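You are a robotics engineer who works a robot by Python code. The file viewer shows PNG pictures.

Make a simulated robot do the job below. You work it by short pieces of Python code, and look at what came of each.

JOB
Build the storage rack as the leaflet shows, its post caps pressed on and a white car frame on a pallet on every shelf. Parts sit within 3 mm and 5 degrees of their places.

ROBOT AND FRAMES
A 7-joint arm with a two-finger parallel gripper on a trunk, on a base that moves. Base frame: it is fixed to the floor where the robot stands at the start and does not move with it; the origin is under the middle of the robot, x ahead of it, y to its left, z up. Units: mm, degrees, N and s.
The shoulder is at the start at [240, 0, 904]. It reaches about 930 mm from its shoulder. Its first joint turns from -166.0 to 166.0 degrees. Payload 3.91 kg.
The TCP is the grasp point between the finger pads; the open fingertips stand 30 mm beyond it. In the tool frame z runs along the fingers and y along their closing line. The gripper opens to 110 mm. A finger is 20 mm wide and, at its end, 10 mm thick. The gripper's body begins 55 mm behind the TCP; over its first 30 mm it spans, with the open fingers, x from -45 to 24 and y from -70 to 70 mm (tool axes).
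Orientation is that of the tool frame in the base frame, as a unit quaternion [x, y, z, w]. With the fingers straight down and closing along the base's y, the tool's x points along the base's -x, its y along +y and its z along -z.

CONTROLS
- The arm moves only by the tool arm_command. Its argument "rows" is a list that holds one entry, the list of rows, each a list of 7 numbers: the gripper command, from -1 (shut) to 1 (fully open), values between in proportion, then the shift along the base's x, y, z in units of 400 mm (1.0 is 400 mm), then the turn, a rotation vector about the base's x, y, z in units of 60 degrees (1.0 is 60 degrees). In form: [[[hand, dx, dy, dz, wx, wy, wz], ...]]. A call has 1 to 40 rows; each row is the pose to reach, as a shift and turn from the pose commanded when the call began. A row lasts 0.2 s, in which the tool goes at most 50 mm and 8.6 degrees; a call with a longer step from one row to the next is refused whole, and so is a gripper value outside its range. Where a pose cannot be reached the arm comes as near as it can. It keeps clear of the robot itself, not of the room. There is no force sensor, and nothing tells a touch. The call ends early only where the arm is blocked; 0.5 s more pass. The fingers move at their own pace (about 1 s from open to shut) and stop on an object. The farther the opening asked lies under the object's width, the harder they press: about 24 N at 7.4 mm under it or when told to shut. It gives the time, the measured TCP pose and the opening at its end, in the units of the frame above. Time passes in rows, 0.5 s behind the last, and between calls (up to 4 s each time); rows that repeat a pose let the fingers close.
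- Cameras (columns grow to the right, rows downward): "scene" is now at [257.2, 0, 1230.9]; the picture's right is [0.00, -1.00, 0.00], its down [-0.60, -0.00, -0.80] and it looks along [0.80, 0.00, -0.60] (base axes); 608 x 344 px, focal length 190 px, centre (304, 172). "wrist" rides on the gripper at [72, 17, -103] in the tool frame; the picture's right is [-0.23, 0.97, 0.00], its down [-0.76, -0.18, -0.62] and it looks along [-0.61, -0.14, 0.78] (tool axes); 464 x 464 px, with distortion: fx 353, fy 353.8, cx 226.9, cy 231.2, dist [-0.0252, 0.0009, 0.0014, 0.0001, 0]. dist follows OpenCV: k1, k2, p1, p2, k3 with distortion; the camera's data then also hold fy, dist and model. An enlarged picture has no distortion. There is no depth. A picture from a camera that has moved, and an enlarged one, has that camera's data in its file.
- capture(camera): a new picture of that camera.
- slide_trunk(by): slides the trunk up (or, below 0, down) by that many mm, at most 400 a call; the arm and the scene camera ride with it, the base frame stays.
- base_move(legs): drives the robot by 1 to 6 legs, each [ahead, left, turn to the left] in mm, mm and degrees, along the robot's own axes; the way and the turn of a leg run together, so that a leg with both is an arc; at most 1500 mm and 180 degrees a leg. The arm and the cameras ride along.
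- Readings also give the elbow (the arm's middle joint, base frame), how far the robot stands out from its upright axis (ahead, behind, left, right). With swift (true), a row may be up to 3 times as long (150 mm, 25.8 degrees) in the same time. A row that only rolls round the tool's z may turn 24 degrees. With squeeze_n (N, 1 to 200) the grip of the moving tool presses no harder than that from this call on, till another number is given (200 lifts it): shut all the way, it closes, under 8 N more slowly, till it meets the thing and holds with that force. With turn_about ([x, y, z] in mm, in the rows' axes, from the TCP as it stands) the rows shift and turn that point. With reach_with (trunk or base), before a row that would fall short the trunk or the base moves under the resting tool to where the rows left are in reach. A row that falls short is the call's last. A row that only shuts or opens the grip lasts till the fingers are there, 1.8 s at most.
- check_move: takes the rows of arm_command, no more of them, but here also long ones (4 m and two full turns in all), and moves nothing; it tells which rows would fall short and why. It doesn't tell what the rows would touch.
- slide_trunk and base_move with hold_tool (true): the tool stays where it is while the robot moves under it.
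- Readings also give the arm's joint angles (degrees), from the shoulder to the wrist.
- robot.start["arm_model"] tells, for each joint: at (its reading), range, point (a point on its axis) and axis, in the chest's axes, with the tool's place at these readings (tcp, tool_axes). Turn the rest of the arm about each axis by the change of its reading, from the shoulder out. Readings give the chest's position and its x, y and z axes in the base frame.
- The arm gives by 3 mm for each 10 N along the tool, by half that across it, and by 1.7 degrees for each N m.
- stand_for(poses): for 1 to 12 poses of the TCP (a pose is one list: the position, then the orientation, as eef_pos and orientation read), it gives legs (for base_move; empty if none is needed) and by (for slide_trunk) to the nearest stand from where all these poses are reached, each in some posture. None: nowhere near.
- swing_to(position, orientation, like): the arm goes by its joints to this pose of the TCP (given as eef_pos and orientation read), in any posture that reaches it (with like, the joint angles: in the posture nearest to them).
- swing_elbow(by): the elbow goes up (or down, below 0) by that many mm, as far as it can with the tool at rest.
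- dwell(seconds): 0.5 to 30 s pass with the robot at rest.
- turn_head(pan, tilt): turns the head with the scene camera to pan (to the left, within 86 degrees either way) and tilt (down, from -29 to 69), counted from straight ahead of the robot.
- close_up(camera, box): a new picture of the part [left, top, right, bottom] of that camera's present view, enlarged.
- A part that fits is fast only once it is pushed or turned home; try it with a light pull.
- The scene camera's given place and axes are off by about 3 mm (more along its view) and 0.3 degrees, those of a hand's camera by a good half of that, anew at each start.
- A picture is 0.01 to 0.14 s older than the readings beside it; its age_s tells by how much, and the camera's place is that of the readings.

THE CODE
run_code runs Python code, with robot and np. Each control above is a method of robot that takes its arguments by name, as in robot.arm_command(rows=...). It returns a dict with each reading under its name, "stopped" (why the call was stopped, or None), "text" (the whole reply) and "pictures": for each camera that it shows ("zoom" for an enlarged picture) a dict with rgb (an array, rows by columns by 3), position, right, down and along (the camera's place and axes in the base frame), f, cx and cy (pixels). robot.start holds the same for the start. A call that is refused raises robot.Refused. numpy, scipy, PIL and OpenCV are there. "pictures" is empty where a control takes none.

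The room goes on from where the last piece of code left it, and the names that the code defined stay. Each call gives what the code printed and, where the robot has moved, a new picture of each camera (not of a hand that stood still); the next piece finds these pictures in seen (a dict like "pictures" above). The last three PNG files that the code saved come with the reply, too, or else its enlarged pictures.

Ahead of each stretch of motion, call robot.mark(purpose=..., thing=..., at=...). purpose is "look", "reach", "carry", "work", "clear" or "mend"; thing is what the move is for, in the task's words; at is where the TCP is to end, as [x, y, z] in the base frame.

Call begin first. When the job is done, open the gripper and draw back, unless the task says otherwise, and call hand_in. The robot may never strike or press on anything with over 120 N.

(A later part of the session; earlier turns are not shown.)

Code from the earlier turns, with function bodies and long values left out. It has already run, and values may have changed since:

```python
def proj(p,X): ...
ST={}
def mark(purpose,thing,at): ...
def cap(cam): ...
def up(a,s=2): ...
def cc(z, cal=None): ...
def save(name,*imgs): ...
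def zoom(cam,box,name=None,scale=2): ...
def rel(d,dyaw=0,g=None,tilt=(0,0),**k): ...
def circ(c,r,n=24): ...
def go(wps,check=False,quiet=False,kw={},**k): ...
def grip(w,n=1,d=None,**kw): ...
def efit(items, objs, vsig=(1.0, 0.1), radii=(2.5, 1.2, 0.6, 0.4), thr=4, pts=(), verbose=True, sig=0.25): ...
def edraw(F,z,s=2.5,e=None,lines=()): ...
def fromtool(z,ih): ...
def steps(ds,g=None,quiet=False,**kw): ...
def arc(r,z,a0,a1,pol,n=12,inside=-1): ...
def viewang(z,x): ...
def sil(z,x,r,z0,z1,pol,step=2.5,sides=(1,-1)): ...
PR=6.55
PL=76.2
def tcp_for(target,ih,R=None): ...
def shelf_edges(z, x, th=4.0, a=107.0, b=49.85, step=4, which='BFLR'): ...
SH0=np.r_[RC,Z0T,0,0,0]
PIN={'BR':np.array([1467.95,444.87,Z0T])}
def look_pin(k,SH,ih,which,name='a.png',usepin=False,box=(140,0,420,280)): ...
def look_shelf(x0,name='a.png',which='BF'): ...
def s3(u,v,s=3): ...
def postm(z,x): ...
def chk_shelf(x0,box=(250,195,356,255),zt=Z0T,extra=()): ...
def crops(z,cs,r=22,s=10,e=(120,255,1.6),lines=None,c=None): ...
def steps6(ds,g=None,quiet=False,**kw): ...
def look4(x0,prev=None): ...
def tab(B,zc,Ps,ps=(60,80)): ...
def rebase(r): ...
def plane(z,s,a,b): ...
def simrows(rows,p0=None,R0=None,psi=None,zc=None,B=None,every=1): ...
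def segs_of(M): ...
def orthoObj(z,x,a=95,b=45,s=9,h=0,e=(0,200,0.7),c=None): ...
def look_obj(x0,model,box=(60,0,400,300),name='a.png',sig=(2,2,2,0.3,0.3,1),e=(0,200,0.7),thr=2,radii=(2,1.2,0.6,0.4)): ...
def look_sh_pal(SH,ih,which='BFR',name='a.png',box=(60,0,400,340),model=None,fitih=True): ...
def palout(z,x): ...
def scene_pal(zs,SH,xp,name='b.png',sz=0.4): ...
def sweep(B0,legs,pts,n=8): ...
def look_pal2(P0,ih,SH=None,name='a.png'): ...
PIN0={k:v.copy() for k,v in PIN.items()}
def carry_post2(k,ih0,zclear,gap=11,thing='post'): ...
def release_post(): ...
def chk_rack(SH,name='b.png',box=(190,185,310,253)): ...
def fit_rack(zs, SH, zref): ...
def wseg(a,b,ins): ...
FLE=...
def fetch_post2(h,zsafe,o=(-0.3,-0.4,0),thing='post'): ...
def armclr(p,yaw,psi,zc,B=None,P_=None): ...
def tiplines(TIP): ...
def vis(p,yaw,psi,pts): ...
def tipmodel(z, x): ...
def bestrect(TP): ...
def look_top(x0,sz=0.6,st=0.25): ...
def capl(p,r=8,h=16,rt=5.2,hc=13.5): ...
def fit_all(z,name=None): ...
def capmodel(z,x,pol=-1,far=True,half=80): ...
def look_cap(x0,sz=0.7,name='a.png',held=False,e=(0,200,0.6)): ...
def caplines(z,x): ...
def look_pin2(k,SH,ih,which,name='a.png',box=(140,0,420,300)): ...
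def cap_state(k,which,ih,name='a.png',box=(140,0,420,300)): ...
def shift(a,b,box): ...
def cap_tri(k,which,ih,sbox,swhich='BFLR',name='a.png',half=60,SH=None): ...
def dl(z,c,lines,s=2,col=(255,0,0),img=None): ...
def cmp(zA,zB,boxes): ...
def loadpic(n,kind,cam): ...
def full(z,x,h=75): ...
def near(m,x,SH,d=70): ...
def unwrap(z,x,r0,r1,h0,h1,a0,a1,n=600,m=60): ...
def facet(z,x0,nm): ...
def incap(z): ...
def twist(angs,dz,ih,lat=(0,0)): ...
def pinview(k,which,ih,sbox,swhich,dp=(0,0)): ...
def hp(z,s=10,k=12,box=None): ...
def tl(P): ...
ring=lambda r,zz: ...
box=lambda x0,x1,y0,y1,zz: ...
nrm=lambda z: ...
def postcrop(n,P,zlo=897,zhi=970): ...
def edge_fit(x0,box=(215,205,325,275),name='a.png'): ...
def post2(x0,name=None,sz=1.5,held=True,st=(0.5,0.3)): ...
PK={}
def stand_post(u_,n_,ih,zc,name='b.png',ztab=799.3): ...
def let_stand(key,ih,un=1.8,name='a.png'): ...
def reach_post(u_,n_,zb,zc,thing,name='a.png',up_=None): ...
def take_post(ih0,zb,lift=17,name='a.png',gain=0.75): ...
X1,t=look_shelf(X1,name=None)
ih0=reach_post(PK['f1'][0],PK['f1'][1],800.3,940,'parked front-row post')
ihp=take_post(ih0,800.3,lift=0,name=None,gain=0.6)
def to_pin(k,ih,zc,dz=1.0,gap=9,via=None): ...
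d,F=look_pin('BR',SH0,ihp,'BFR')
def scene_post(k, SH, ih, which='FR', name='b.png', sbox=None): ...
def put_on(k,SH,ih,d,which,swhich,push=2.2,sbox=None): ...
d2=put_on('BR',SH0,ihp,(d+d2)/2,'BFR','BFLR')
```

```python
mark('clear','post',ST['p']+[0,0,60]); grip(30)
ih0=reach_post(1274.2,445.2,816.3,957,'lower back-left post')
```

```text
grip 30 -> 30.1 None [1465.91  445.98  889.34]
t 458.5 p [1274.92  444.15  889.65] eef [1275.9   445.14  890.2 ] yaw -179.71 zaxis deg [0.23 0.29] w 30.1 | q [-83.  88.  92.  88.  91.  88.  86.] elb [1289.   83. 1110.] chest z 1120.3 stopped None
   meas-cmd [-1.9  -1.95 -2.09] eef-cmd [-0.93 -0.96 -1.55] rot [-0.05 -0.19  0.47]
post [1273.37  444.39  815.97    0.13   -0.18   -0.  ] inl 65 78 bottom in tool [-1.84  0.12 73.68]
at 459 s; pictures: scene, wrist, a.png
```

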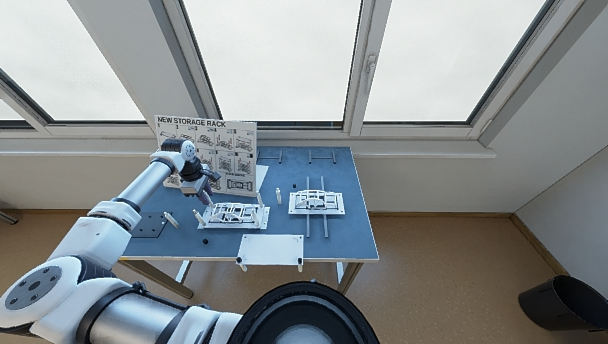

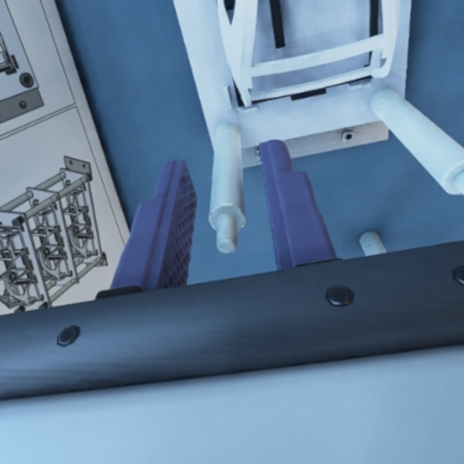

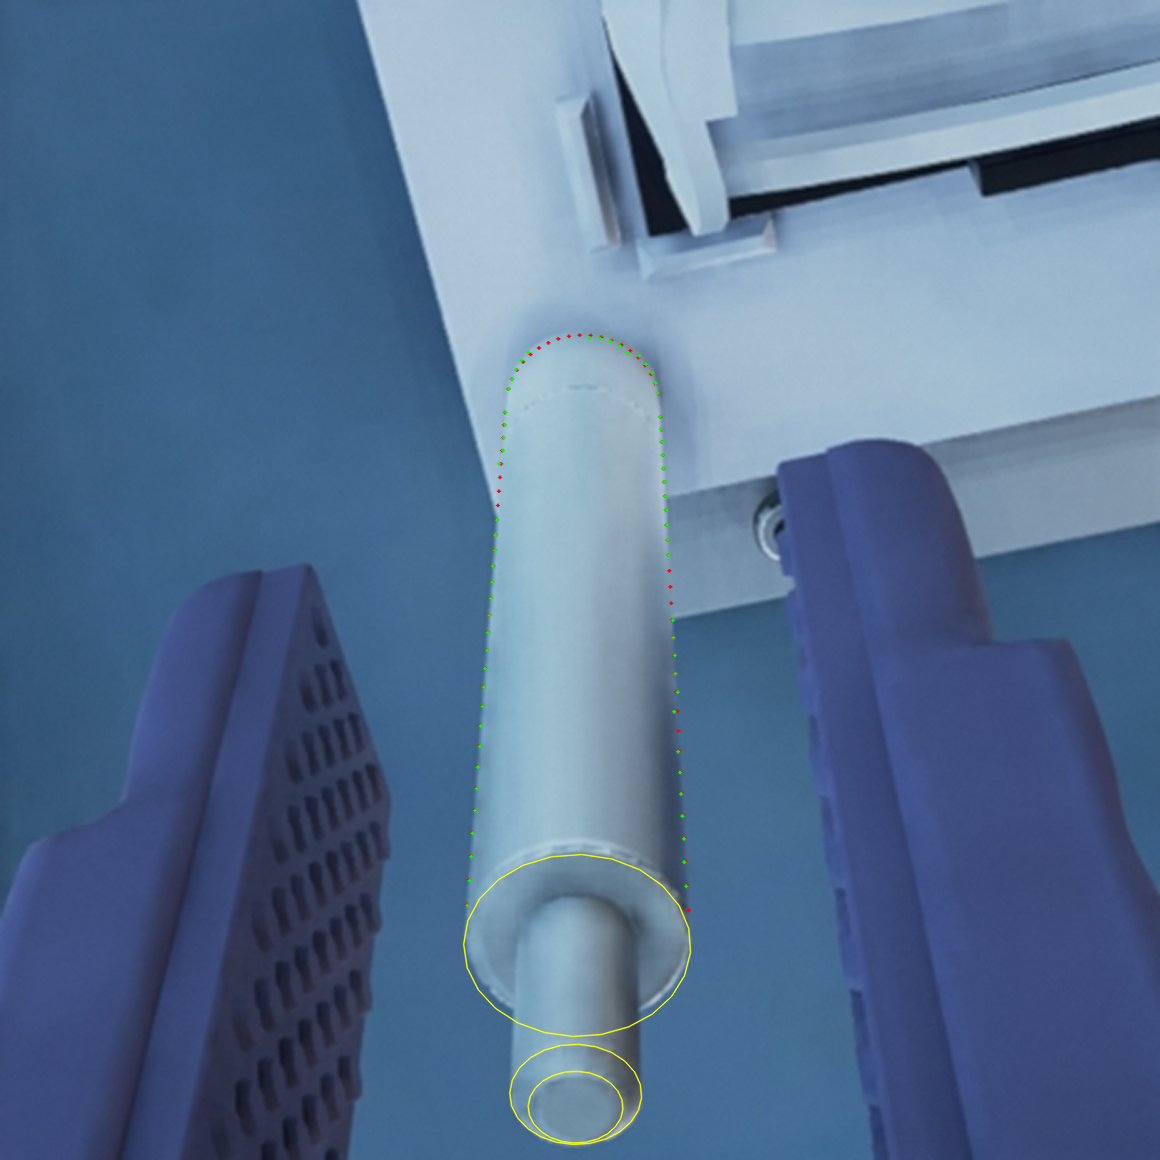

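```python
ihp=take_post(ih0,816.3,name=None)
stand_post(1168,442,ihp,920,ztab=801.0)
```

```text
grip 0 -> 12.0 None [1274.93  444.12  889.55]
post [1273.59  444.35  815.97   -0.22    0.03    0.  ] inl 21 52 bottom in tool [-1.63  0.12 73.57]
t 460.3 p [1275.85  444.85  906.98] eef [1276.3   445.63  908.6 ] yaw -179.77 zaxis deg [0.29 0.3 ] w 12.0 | q [-83.  90.  91.  88.  90.  89.  86.] elb [1286.   82. 1117.] chest z 1120.4 stopped None
   meas-cmd [-0.98 -1.24 -1.77] eef-cmd [-0.52 -0.47 -0.15] rot [-0.05 -0.25  0.42]
from [1167.37  441.18  881.47] asked -8.293790201304342 went [-0.04  0.45 -8.06] load [-1.64 -1.61 -0.64] zaxis [-0.32 -0.13]
at 463 s; pictures: scene, wrist, b.png
```

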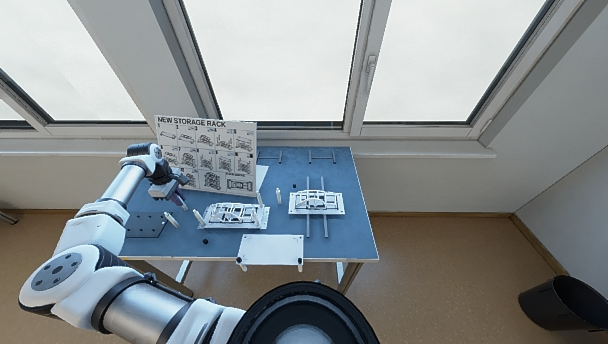

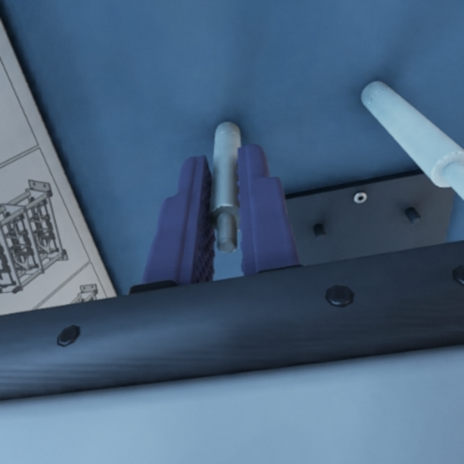

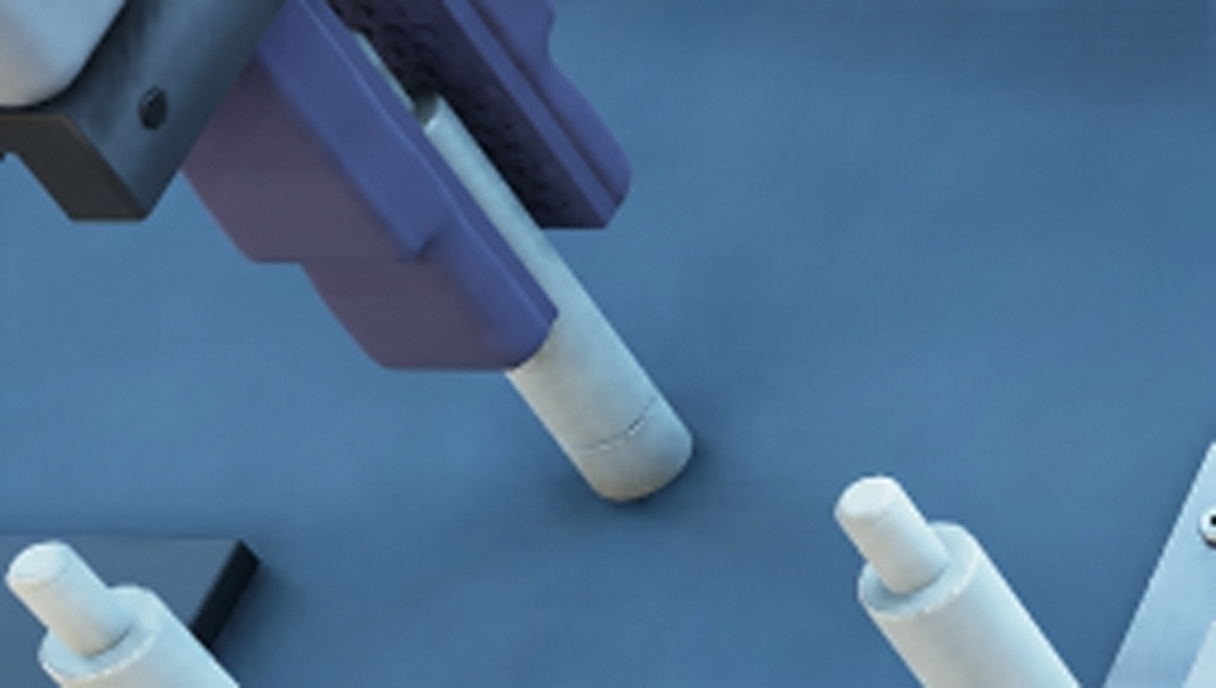

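```python
zA=zoom('wrist',[290,60,464,234])
e0=(ST['p']+ST['pe'])/2
steps([(0,0,-1.6)]); print((ST['p']+ST['pe'])/2-e0)
zB=zoom('wrist',[290,60,464,234]); print(shift(zA,zB,[150,40,420,330]))
```

```text
t 463.7 p [1167.36  442.28  872.84] eef [1167.37  441.06  873.9 ] yaw -179.88 zaxis deg [-0.33 -0.12] w 12.0 | q [-79.  88.  93.  66.  91.  86. 104.] elb [1290.  104. 1102.] chest z 1120.5 stopped None
   meas-cmd [-1.62 -0.96  0.4 ] eef-cmd [-1.61 -2.18  1.45] rot [-0.17  0.08  0.54]
[ 0.03  0.03 -0.04]
(array([-0.11,  0.2 ], dtype=float32), 0.999)
at 464 s; pictures: scene, wrist, 1911_zoom.png, 1914_zoom.png
```

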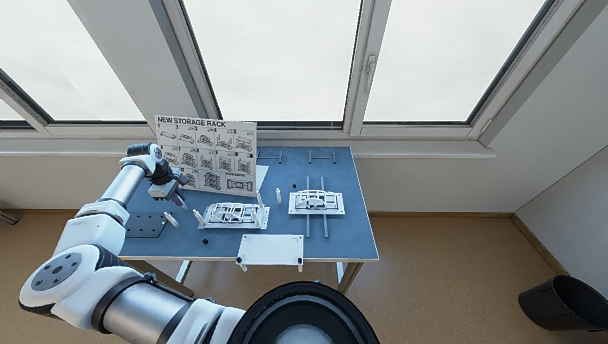

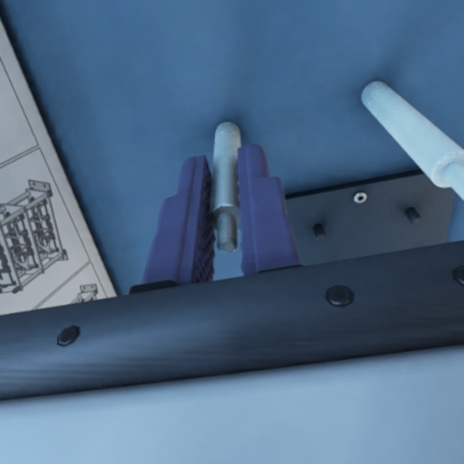

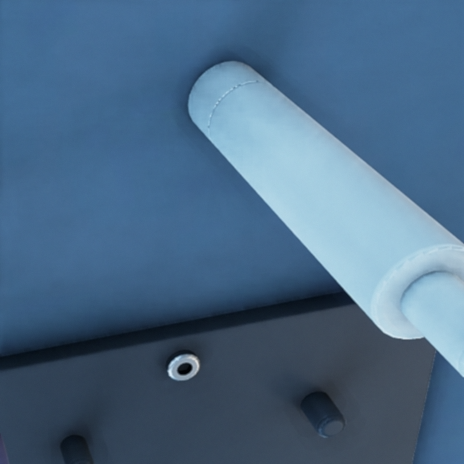

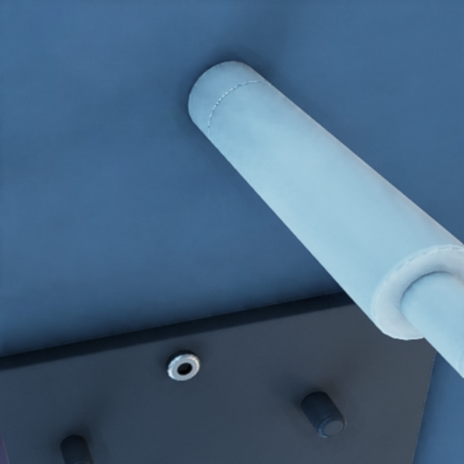

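```python
let_stand('b2',ihp,un=1.6,name=None)
ih0=reach_post(PK['f2'][0]+0.5,PK['f2'][1],801.0,940,'parked front-row post')
```

```text
grip 30 -> 30.1 None [1167.4   441.62  873.07]
post [1164.85  441.55  799.43    0.04   -0.09   -0.  ] inl 73 78 bottom in tool [-2.1  -0.1  73.65]
b2 [1165.62  441.53  799.3 ]
t 467.3 p [1169.43  366.08  875.83] eef [1168.33  366.37  876.7 ] yaw 179.93 zaxis deg [0.13 0.13] w 30.1 | q [-92.  88.  93.  81.  92.  87. 102.] elb [1281.   22. 1101.] chest z 1117.9 stopped None
   meas-cmd [-2.04 -1.57 -1.15] eef-cmd [-3.13 -1.27 -0.28] rot [-0.06 -0.03  0.22]
post [1169.38  364.9   800.45    0.09   -0.22   -0.  ] inl 74 78 bottom in tool [-0.21  1.34 75.38]
at 467 s; pictures: scene, wrist, a.png
```

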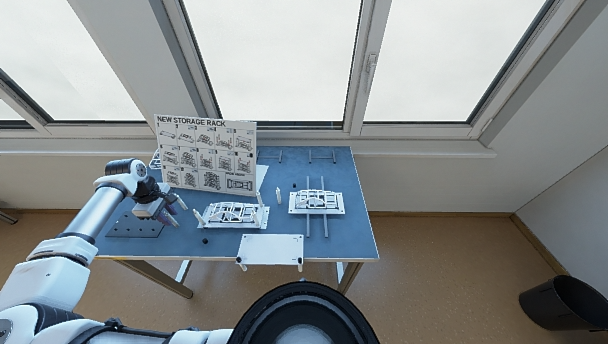

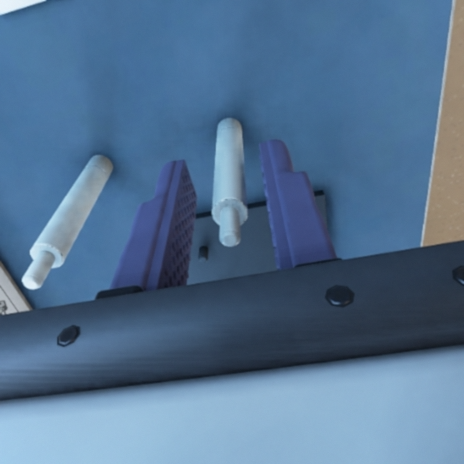

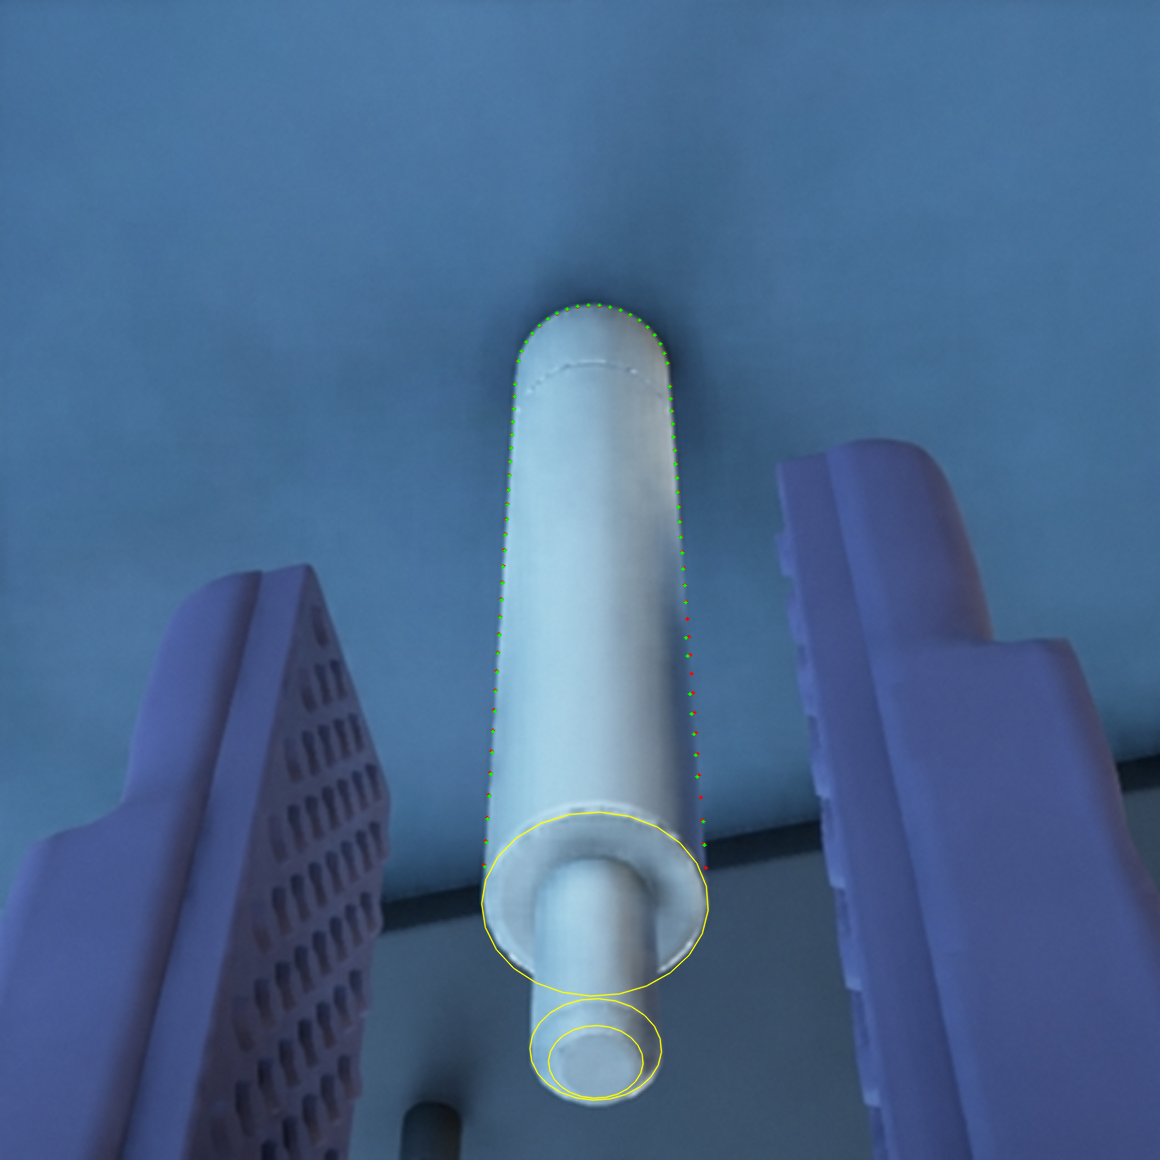

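```python
ihp=take_post(ih0,800.8,lift=0,name='c.png',gain=0.7)
to_pin('BL',ihp,926,dz=1.5)
d,F=look_pin('BL',SH0,ihp,'BFL')
d2,F=scene_post('BL',SH0,ihp,which='BFLR')
```

```text
grip 0 -> 11.9 None [1169.63  366.13  874.1 ]
post [1169.69  366.7   799.9     0.51   -0.08    0.  ] inl 43 52 bottom in tool [-0.13 -0.44 74.2 ]
t 471.1 p [1274.44  442.43  909.97] eef [1274.84  442.69  910.7 ] yaw 179.96 zaxis deg [0.09 0.07] w 11.9 | q [-83.  91.  91.  88.  89.  89.  86.] elb [1287.   81. 1123.] chest z 1117.9 stopped None
   meas-cmd [-1.09 -2.45 -2.06] eef-cmd [-0.69 -2.19 -1.32] rot [-0.02 -0.14  0.18]
inliers ['64/65'] pin [1273.65  444.75  814.55]
need [ -0.73   1.49 -20.82]
two-view need [ -1.16   1.48 -20.52] ['26/38', '64/64', '223/246', '48/48']
at 471 s; pictures: scene, wrist, c.png, a.png, b.png
```

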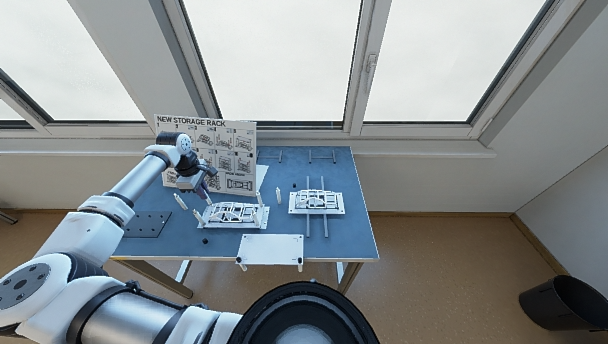

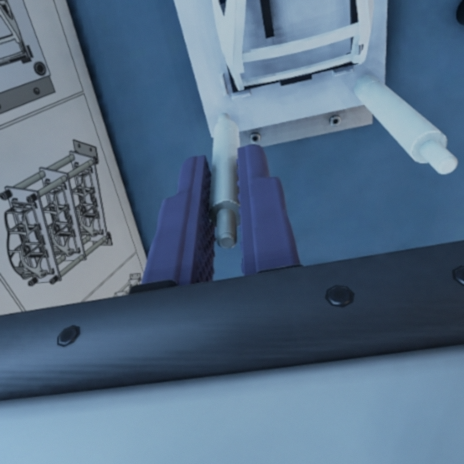

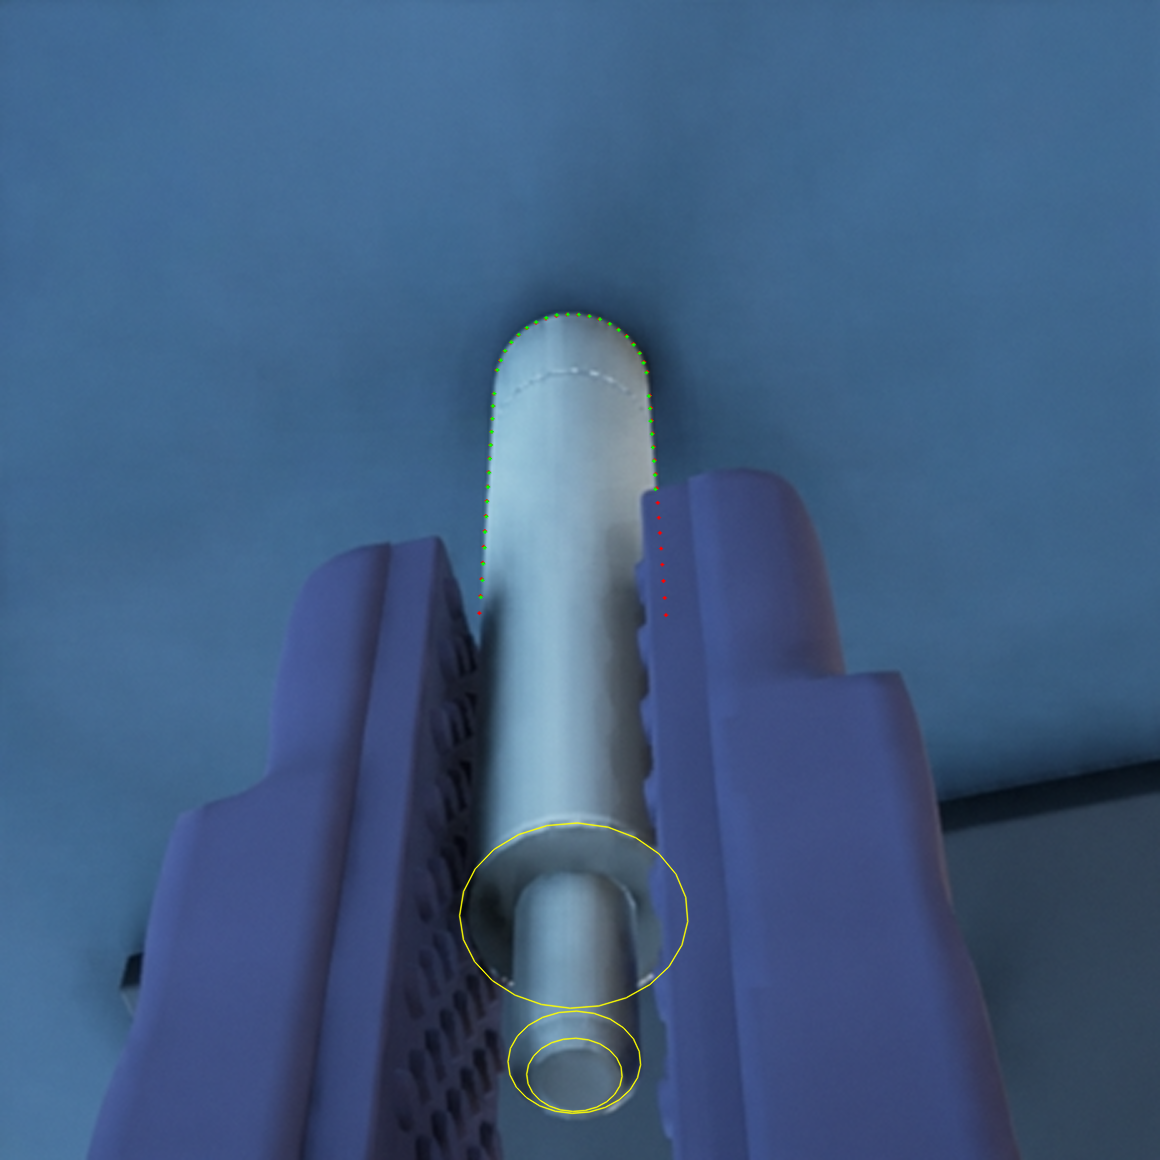

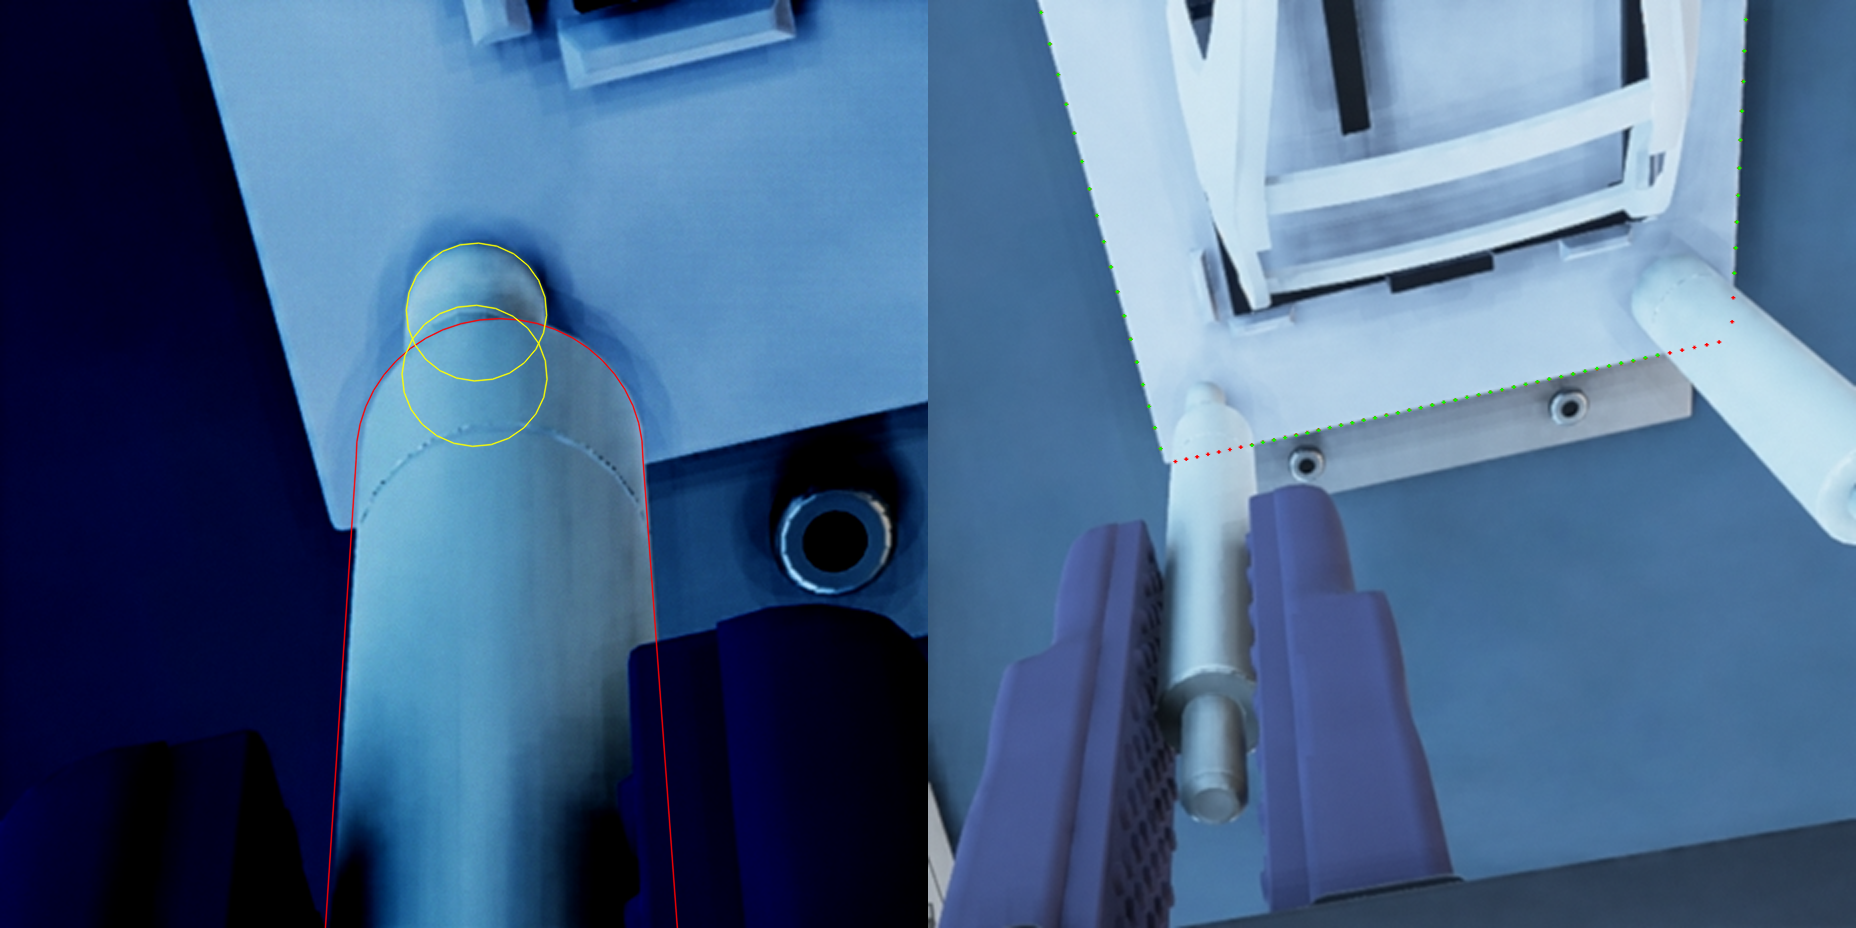

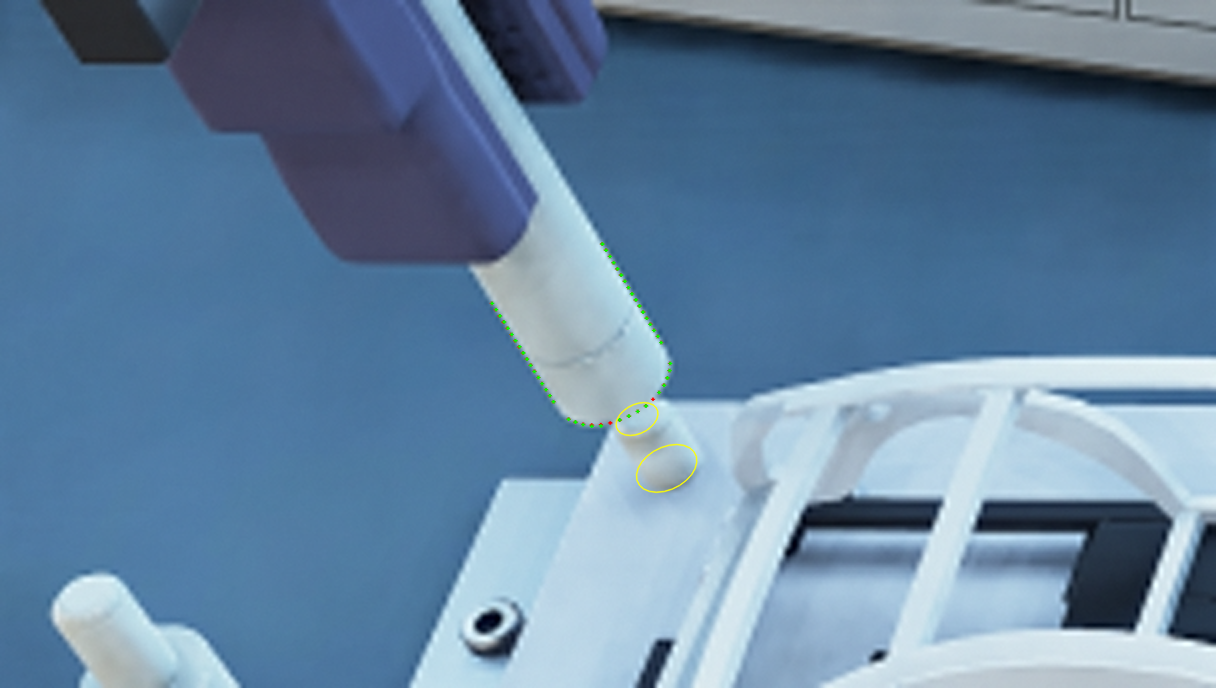

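```python
def fine(k,SH,ih,d,which,swhich,sbox=None,gain=0.75):
    for i in range(3):
        gap=-d[2]-10.3
        if np.hypot(*d[:2])<0.75 and gap<5.5: break
        dz=max(gap-3.0,0.4); m=max(1,int(np.ceil(dz/4.2)))
        steps([(d[0]*gain,d[1]*gain,-dz*(j+1)/m) for j in range(m)],quiet=True)
        d1,F=look_pin(k,SH,ih,which); d2,F=scene_post(k,SH,ih,which=swhich,sbox=sbox); d=(d1+d2)/2
        if np.linalg.norm(d1-d2)>1.5: print('views differ'); return d,False
    return d,np.hypot(*d[:2])<0.75
d,ok=fine('BL',SH0,ihp,(d+d2)/2,'BFL','BFLR')
if ok: d2=put_on('BL',SH0,ihp,d,'BFL','BFLR')
```

```text
inliers ['66/66'] pin [1273.65  444.75  814.55]
need [ -0.68  -0.44 -14.32]
two-view need [ -1.04  -0.47 -13.98] ['26/34', '66/66', '217/243', '47/47']
inliers ['64/64'] pin [1273.65  444.75  814.55]
need [  0.45  -0.39 -13.36]
two-view need [  0.07  -0.4  -13.05] ['27/34', '64/65', '212/243', '49/50']
t 473.2 p [1272.71  444.78  889.79] eef [1274.66  444.48  890.4 ] yaw 179.86 zaxis deg [-0.23  0.15] w 11.9 | q [-83.  90.  93.  87.  90.  87.  86.] elb [1288.   84. 1112.] chest z 1118.2 stopped None
   meas-cmd [-1.66 -0.6   1.39] eef-cmd [ 0.3  -0.91  2.  ] rot [0.06 0.18 0.08]
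inliers ['65/65'] pin [1273.65  444.75  814.55]
need [-0.11 -0.27 -1.09]
two-view need [-0.47 -0.13 -1.93] ['30/35', '65/65', '205/232', '36/41']
at 473 s; pictures: scene, wrist, a.png, b.png
```

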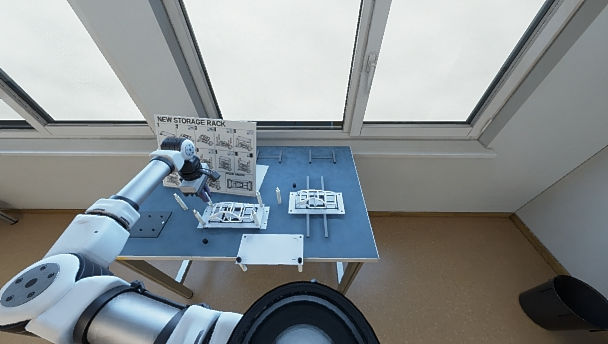

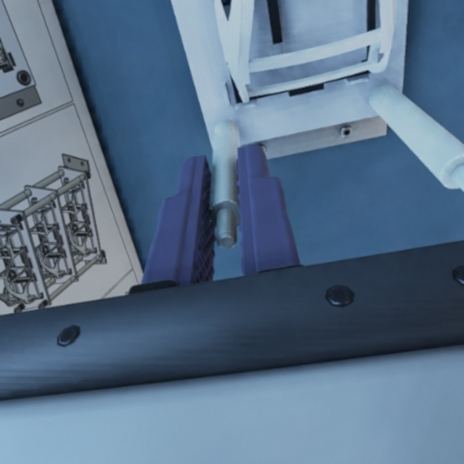

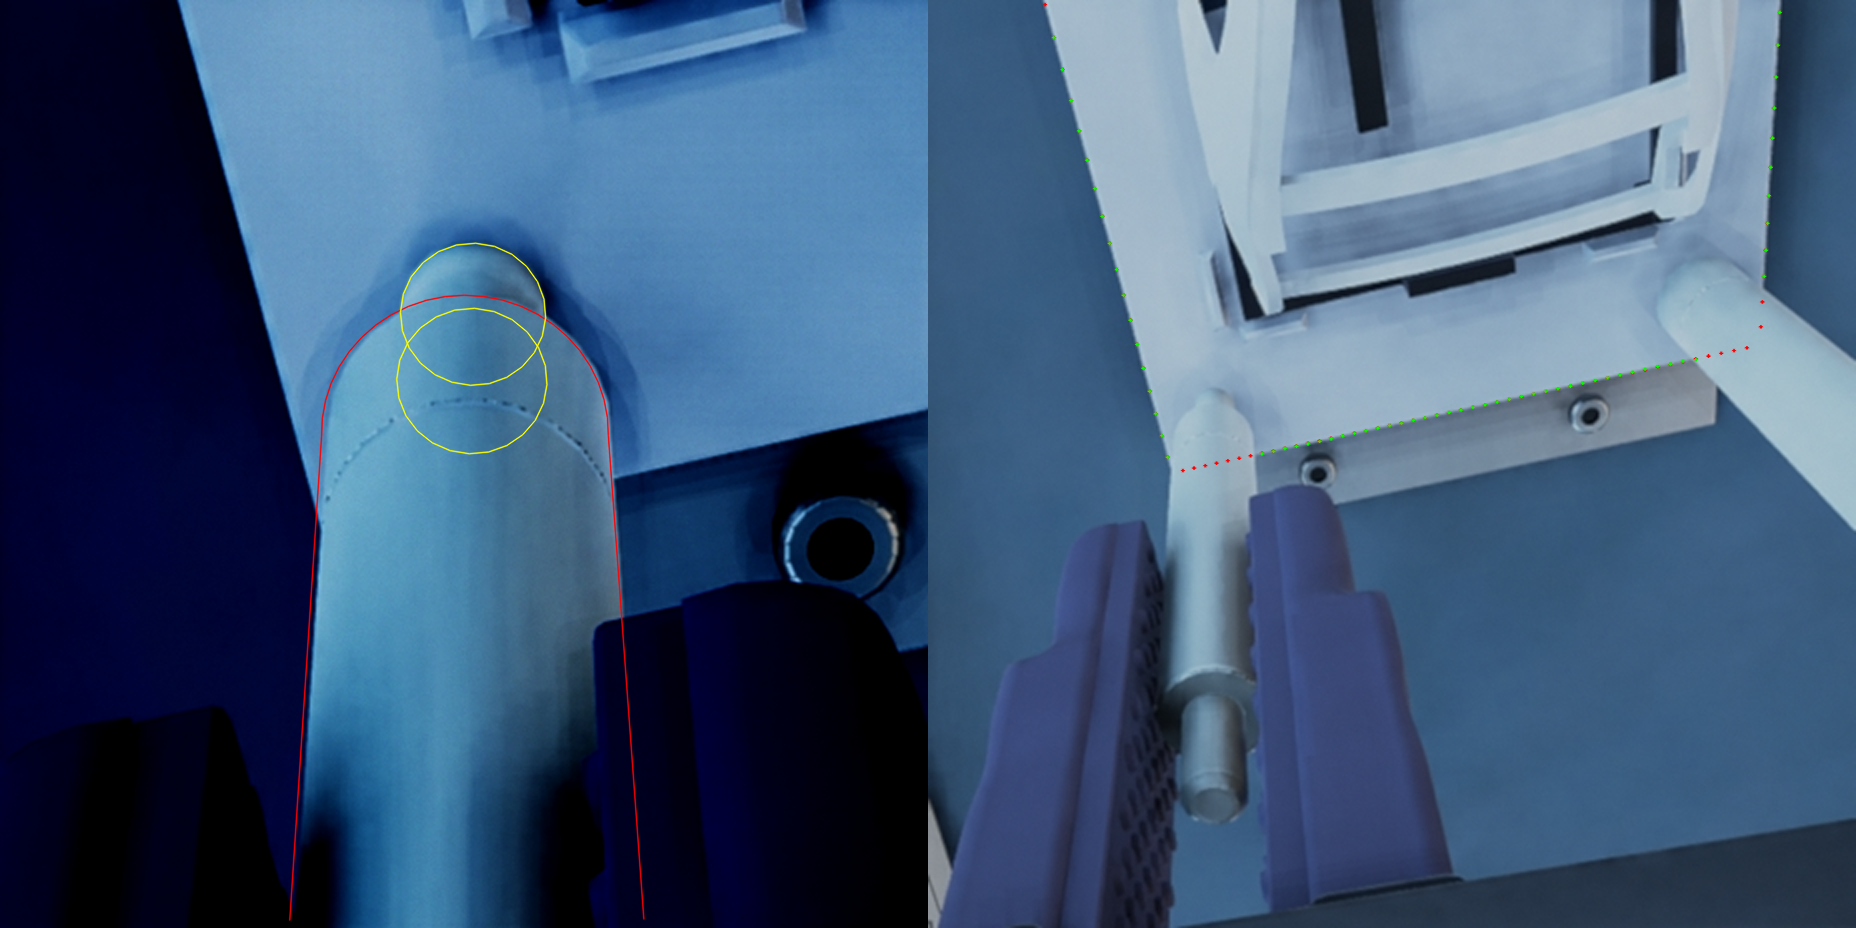

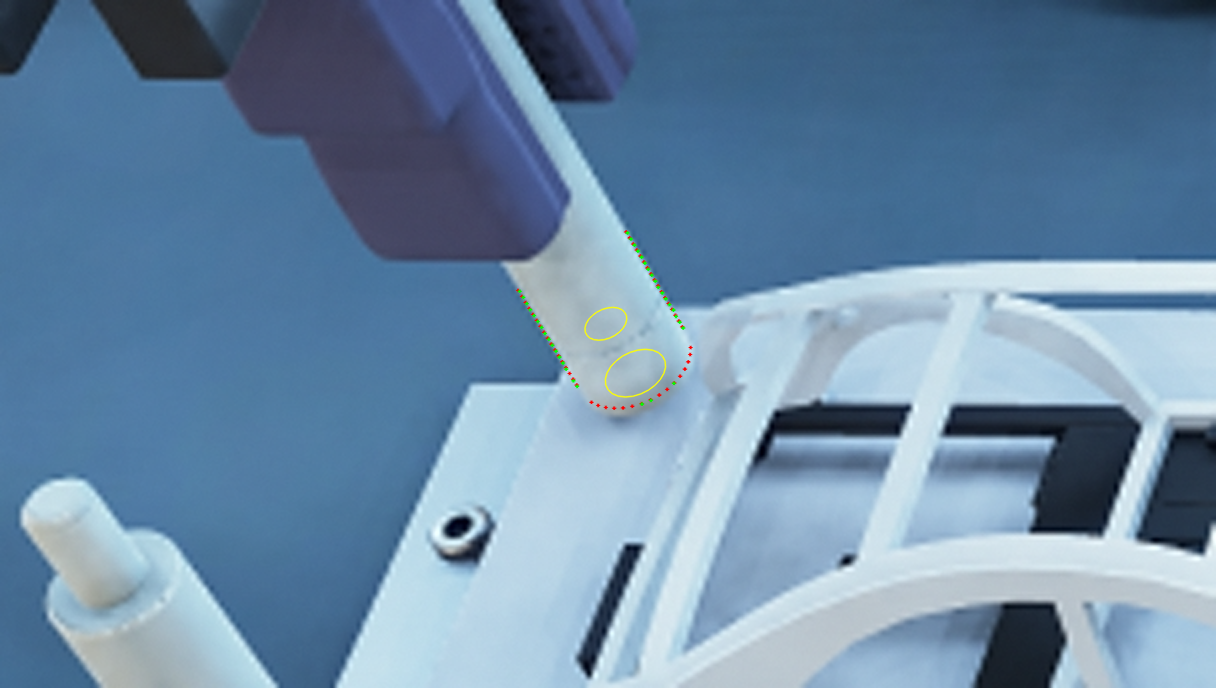

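```python
mark('clear','post',ST['p']+[0,0,60]); grip(30)
zT3=zoom('scene',[178,178,275,238]); zT4=zoom('wrist',[100,60,464,300]); save('b.png',up(zT3['rgb'],2))
p=ST['p']; mark('mend','middle shelf with its pallet and car frame',(1680.6,467.5,836))
wps=[((p[0],p[1],960),180,32),((1680.8,467.3,950),180,110),((1680.8,467.3,862),180,110)]
go(wps,rad=[14,25],vend=8,check=True)
xs,ts=look_shelf(X1)
```

```text
grip 30 -> 29.8 None [1274.17  444.86  886.39]
t 478.1 p [1678.9   466.73  861.07] eef [1680.09  466.    862.  ] yaw -179.87 zaxis deg [ 0.13 -0.09] w 109.9 | q [-50.  89.  97. 112.  93.  84.  29.] elb [1383.  264. 1110.] chest z 1118.6 stopped None
   meas-cmd [-2.09 -1.09 -2.94] eef-cmd [-0.9  -1.82 -2.01] rot [-0.09  0.06  0.35]
shelf [1680.67  467.57  812.68    0.1     0.1     0.04] in tool [ 1.65 -0.91 48.39] 98/98
at 478 s; pictures: scene, wrist, b.png, a.png
```

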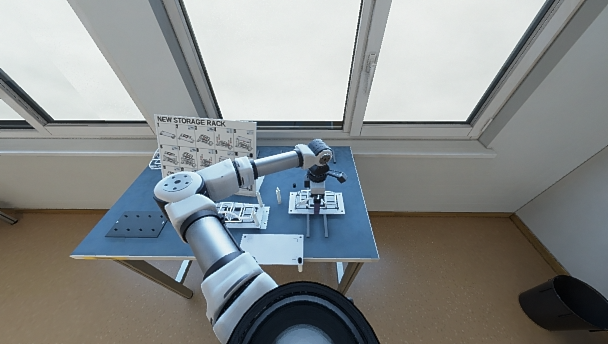

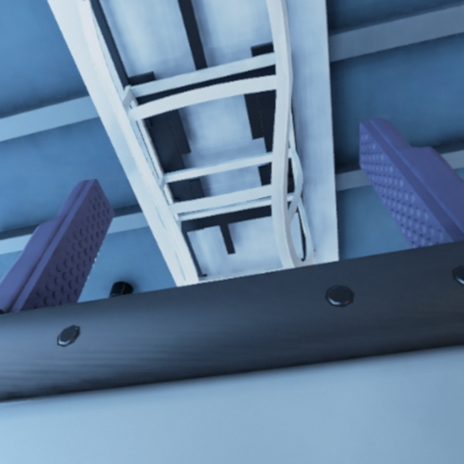

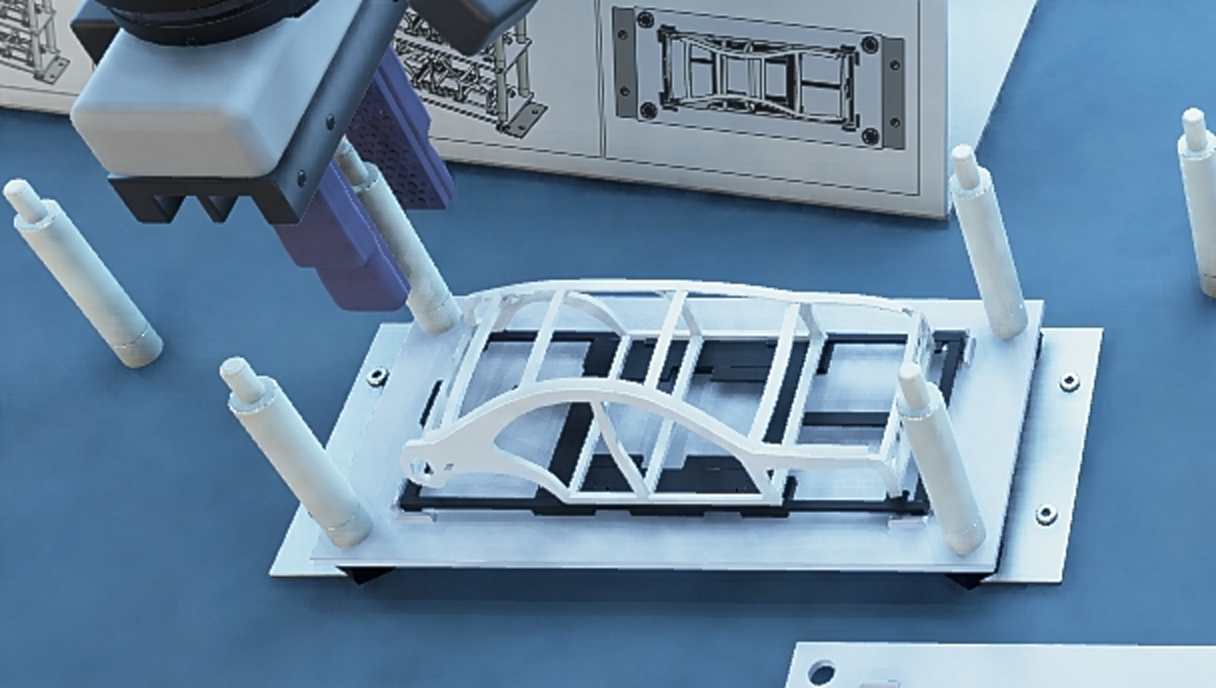

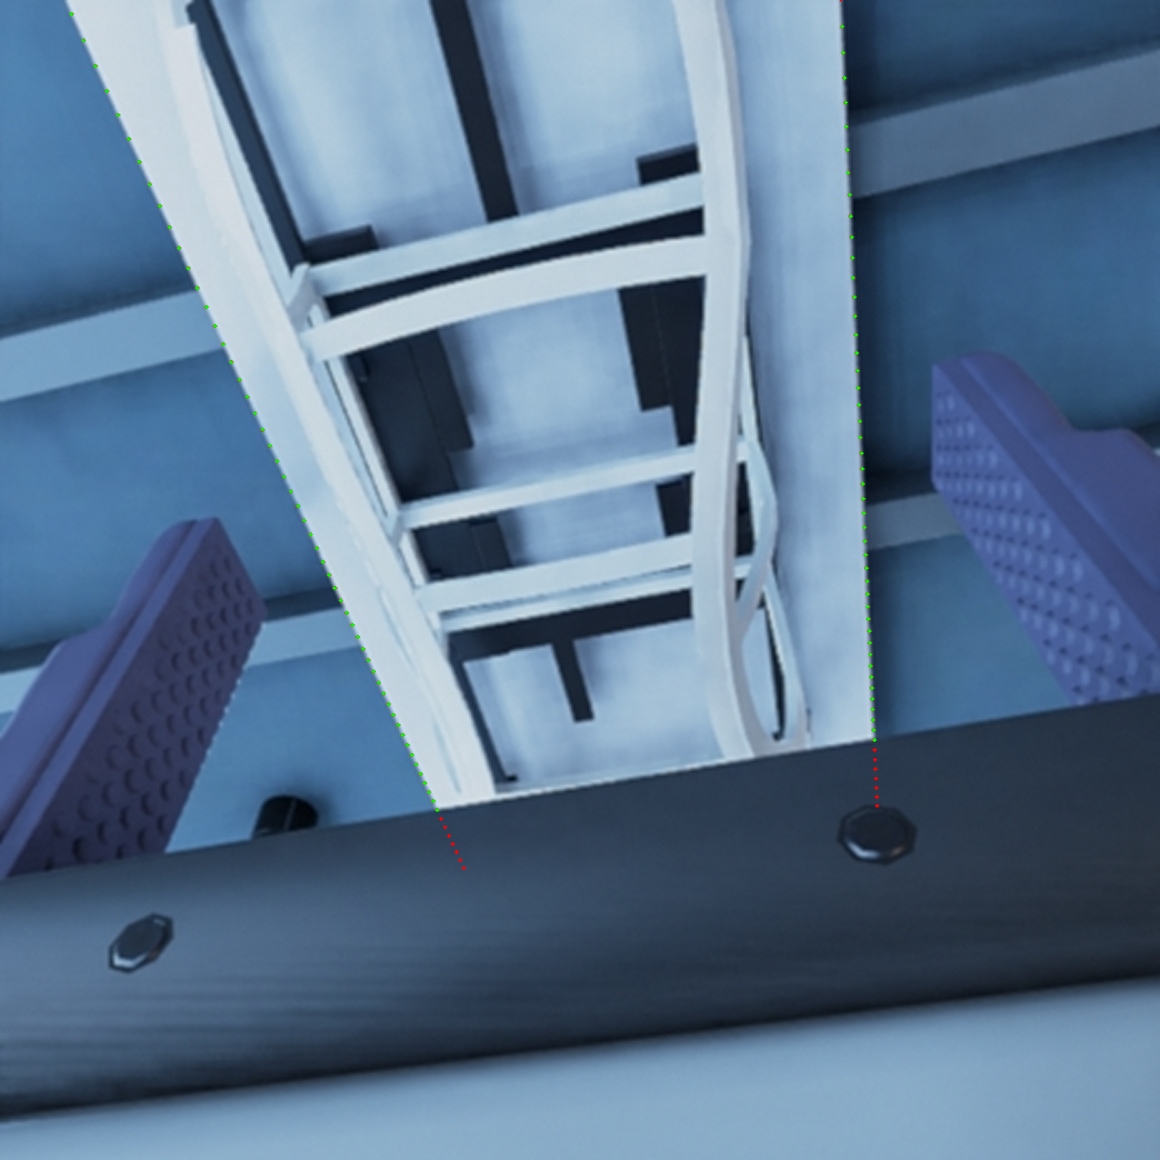

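```python
d=ST['R']@(ts[0]-[0,0,23.7]); print(d)
go([rel((0.8,0.6,-13)),rel((0.8,0.6,d[2]+0.2))],vend=8)
xs,ts=look_shelf(xs,name=None)
def fit_tips(z,SH,P0,keys,which='BFLR',extra=()):
    it=[(z,'sh',shelf_edges(z,SH,which=which,step=2.5))]+list(extra); ob={'sh':(SH,[0.01]*6)}
    for k in keys:
        x=np.r_[P0[k][:2],SH[2]+PL+14.2,0,0,0]; ob[k]=(x,[1,1,0.05,0.01,0.01,0.01]); it.append((z,k,tipmodel(z,x)))
    F=efit(it,ob,vsig=(1.5,0.12),radii=(3,1.5,0.8,0.4),thr=2); return F
F=fit_tips(zT3,SH0,PIN0,['FL','FR','BR','BL'],extra=[(zT3,'W',FLE)])
save('a.png',edraw(F,zT3,3)); print({k:(F[k][:2]-PIN0[k][:2]).round(2) for k in PIN0})
```

```text
[  1.71   0.88 -24.69]
t 478.9 p [1679.69  467.01  837.27] eef [1679.52  467.29  837.  ] yaw -179.77 zaxis deg [ 0.13 -0.08] w 109.9 | q [-50.  87. 100. 111.  96.  82.  29.] elb [1384.  265. 1099.] chest z 1118.6 stopped None
   meas-cmd [-2.1  -1.42 -2.25] eef-cmd [-2.28 -1.13 -2.52] rot [-0.08  0.06  0.46]
shelf [1680.72  466.77  813.2     0.1     0.05    0.15] in tool [ 0.98  0.2  24.07] 80/80
sh [1371.2   404.95  814.55    0.      0.     -0.  ] sd [0.01 0.01 0.01 0.01 0.01 0.01]
FL [1273.21  366.14  904.95   -0.     -0.      0.  ] sd [0.17 0.14 0.05 0.01 0.01 0.01]
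FR [1468.11  365.7   904.95   -0.      0.     -0.  ] sd [0.16 0.22 0.05 0.01 0.01 0.01]
BR [1468.01  446.27  904.95   -0.      0.      0.  ] sd [0.1  0.17 0.05 0.01 0.01 0.01]
BL [1274.05  445.2   904.95   -0.      0.      0.  ] sd [0.19 0.2  0.05 0.01 0.01 0.01]
 views [('scene', [0.43, -0.1, 0.13, -0.07, 0.03, 0.12])]
 edges [('scene', 'sh', '199/235/324', 0.09), ('scene', 'W', '36/101/113', 0.56), ('scene', 'FL', '53/62/62', 0.13), ('scene', 'FR', '23/42/62', 0.21), ('scene', 'BR', '45/54/62', 0.06), ('scene', 'BL', '25/39/62', 0.1)] pts []
{'BR': array([0.01, 1.37]), 'BL': array([0.4 , 0.45]), 'FL': array([-0.6 ,  1.06]), 'FR': array([0.11, 0.7 ])}
at 479 s; pictures: scene, wrist, a.png
```

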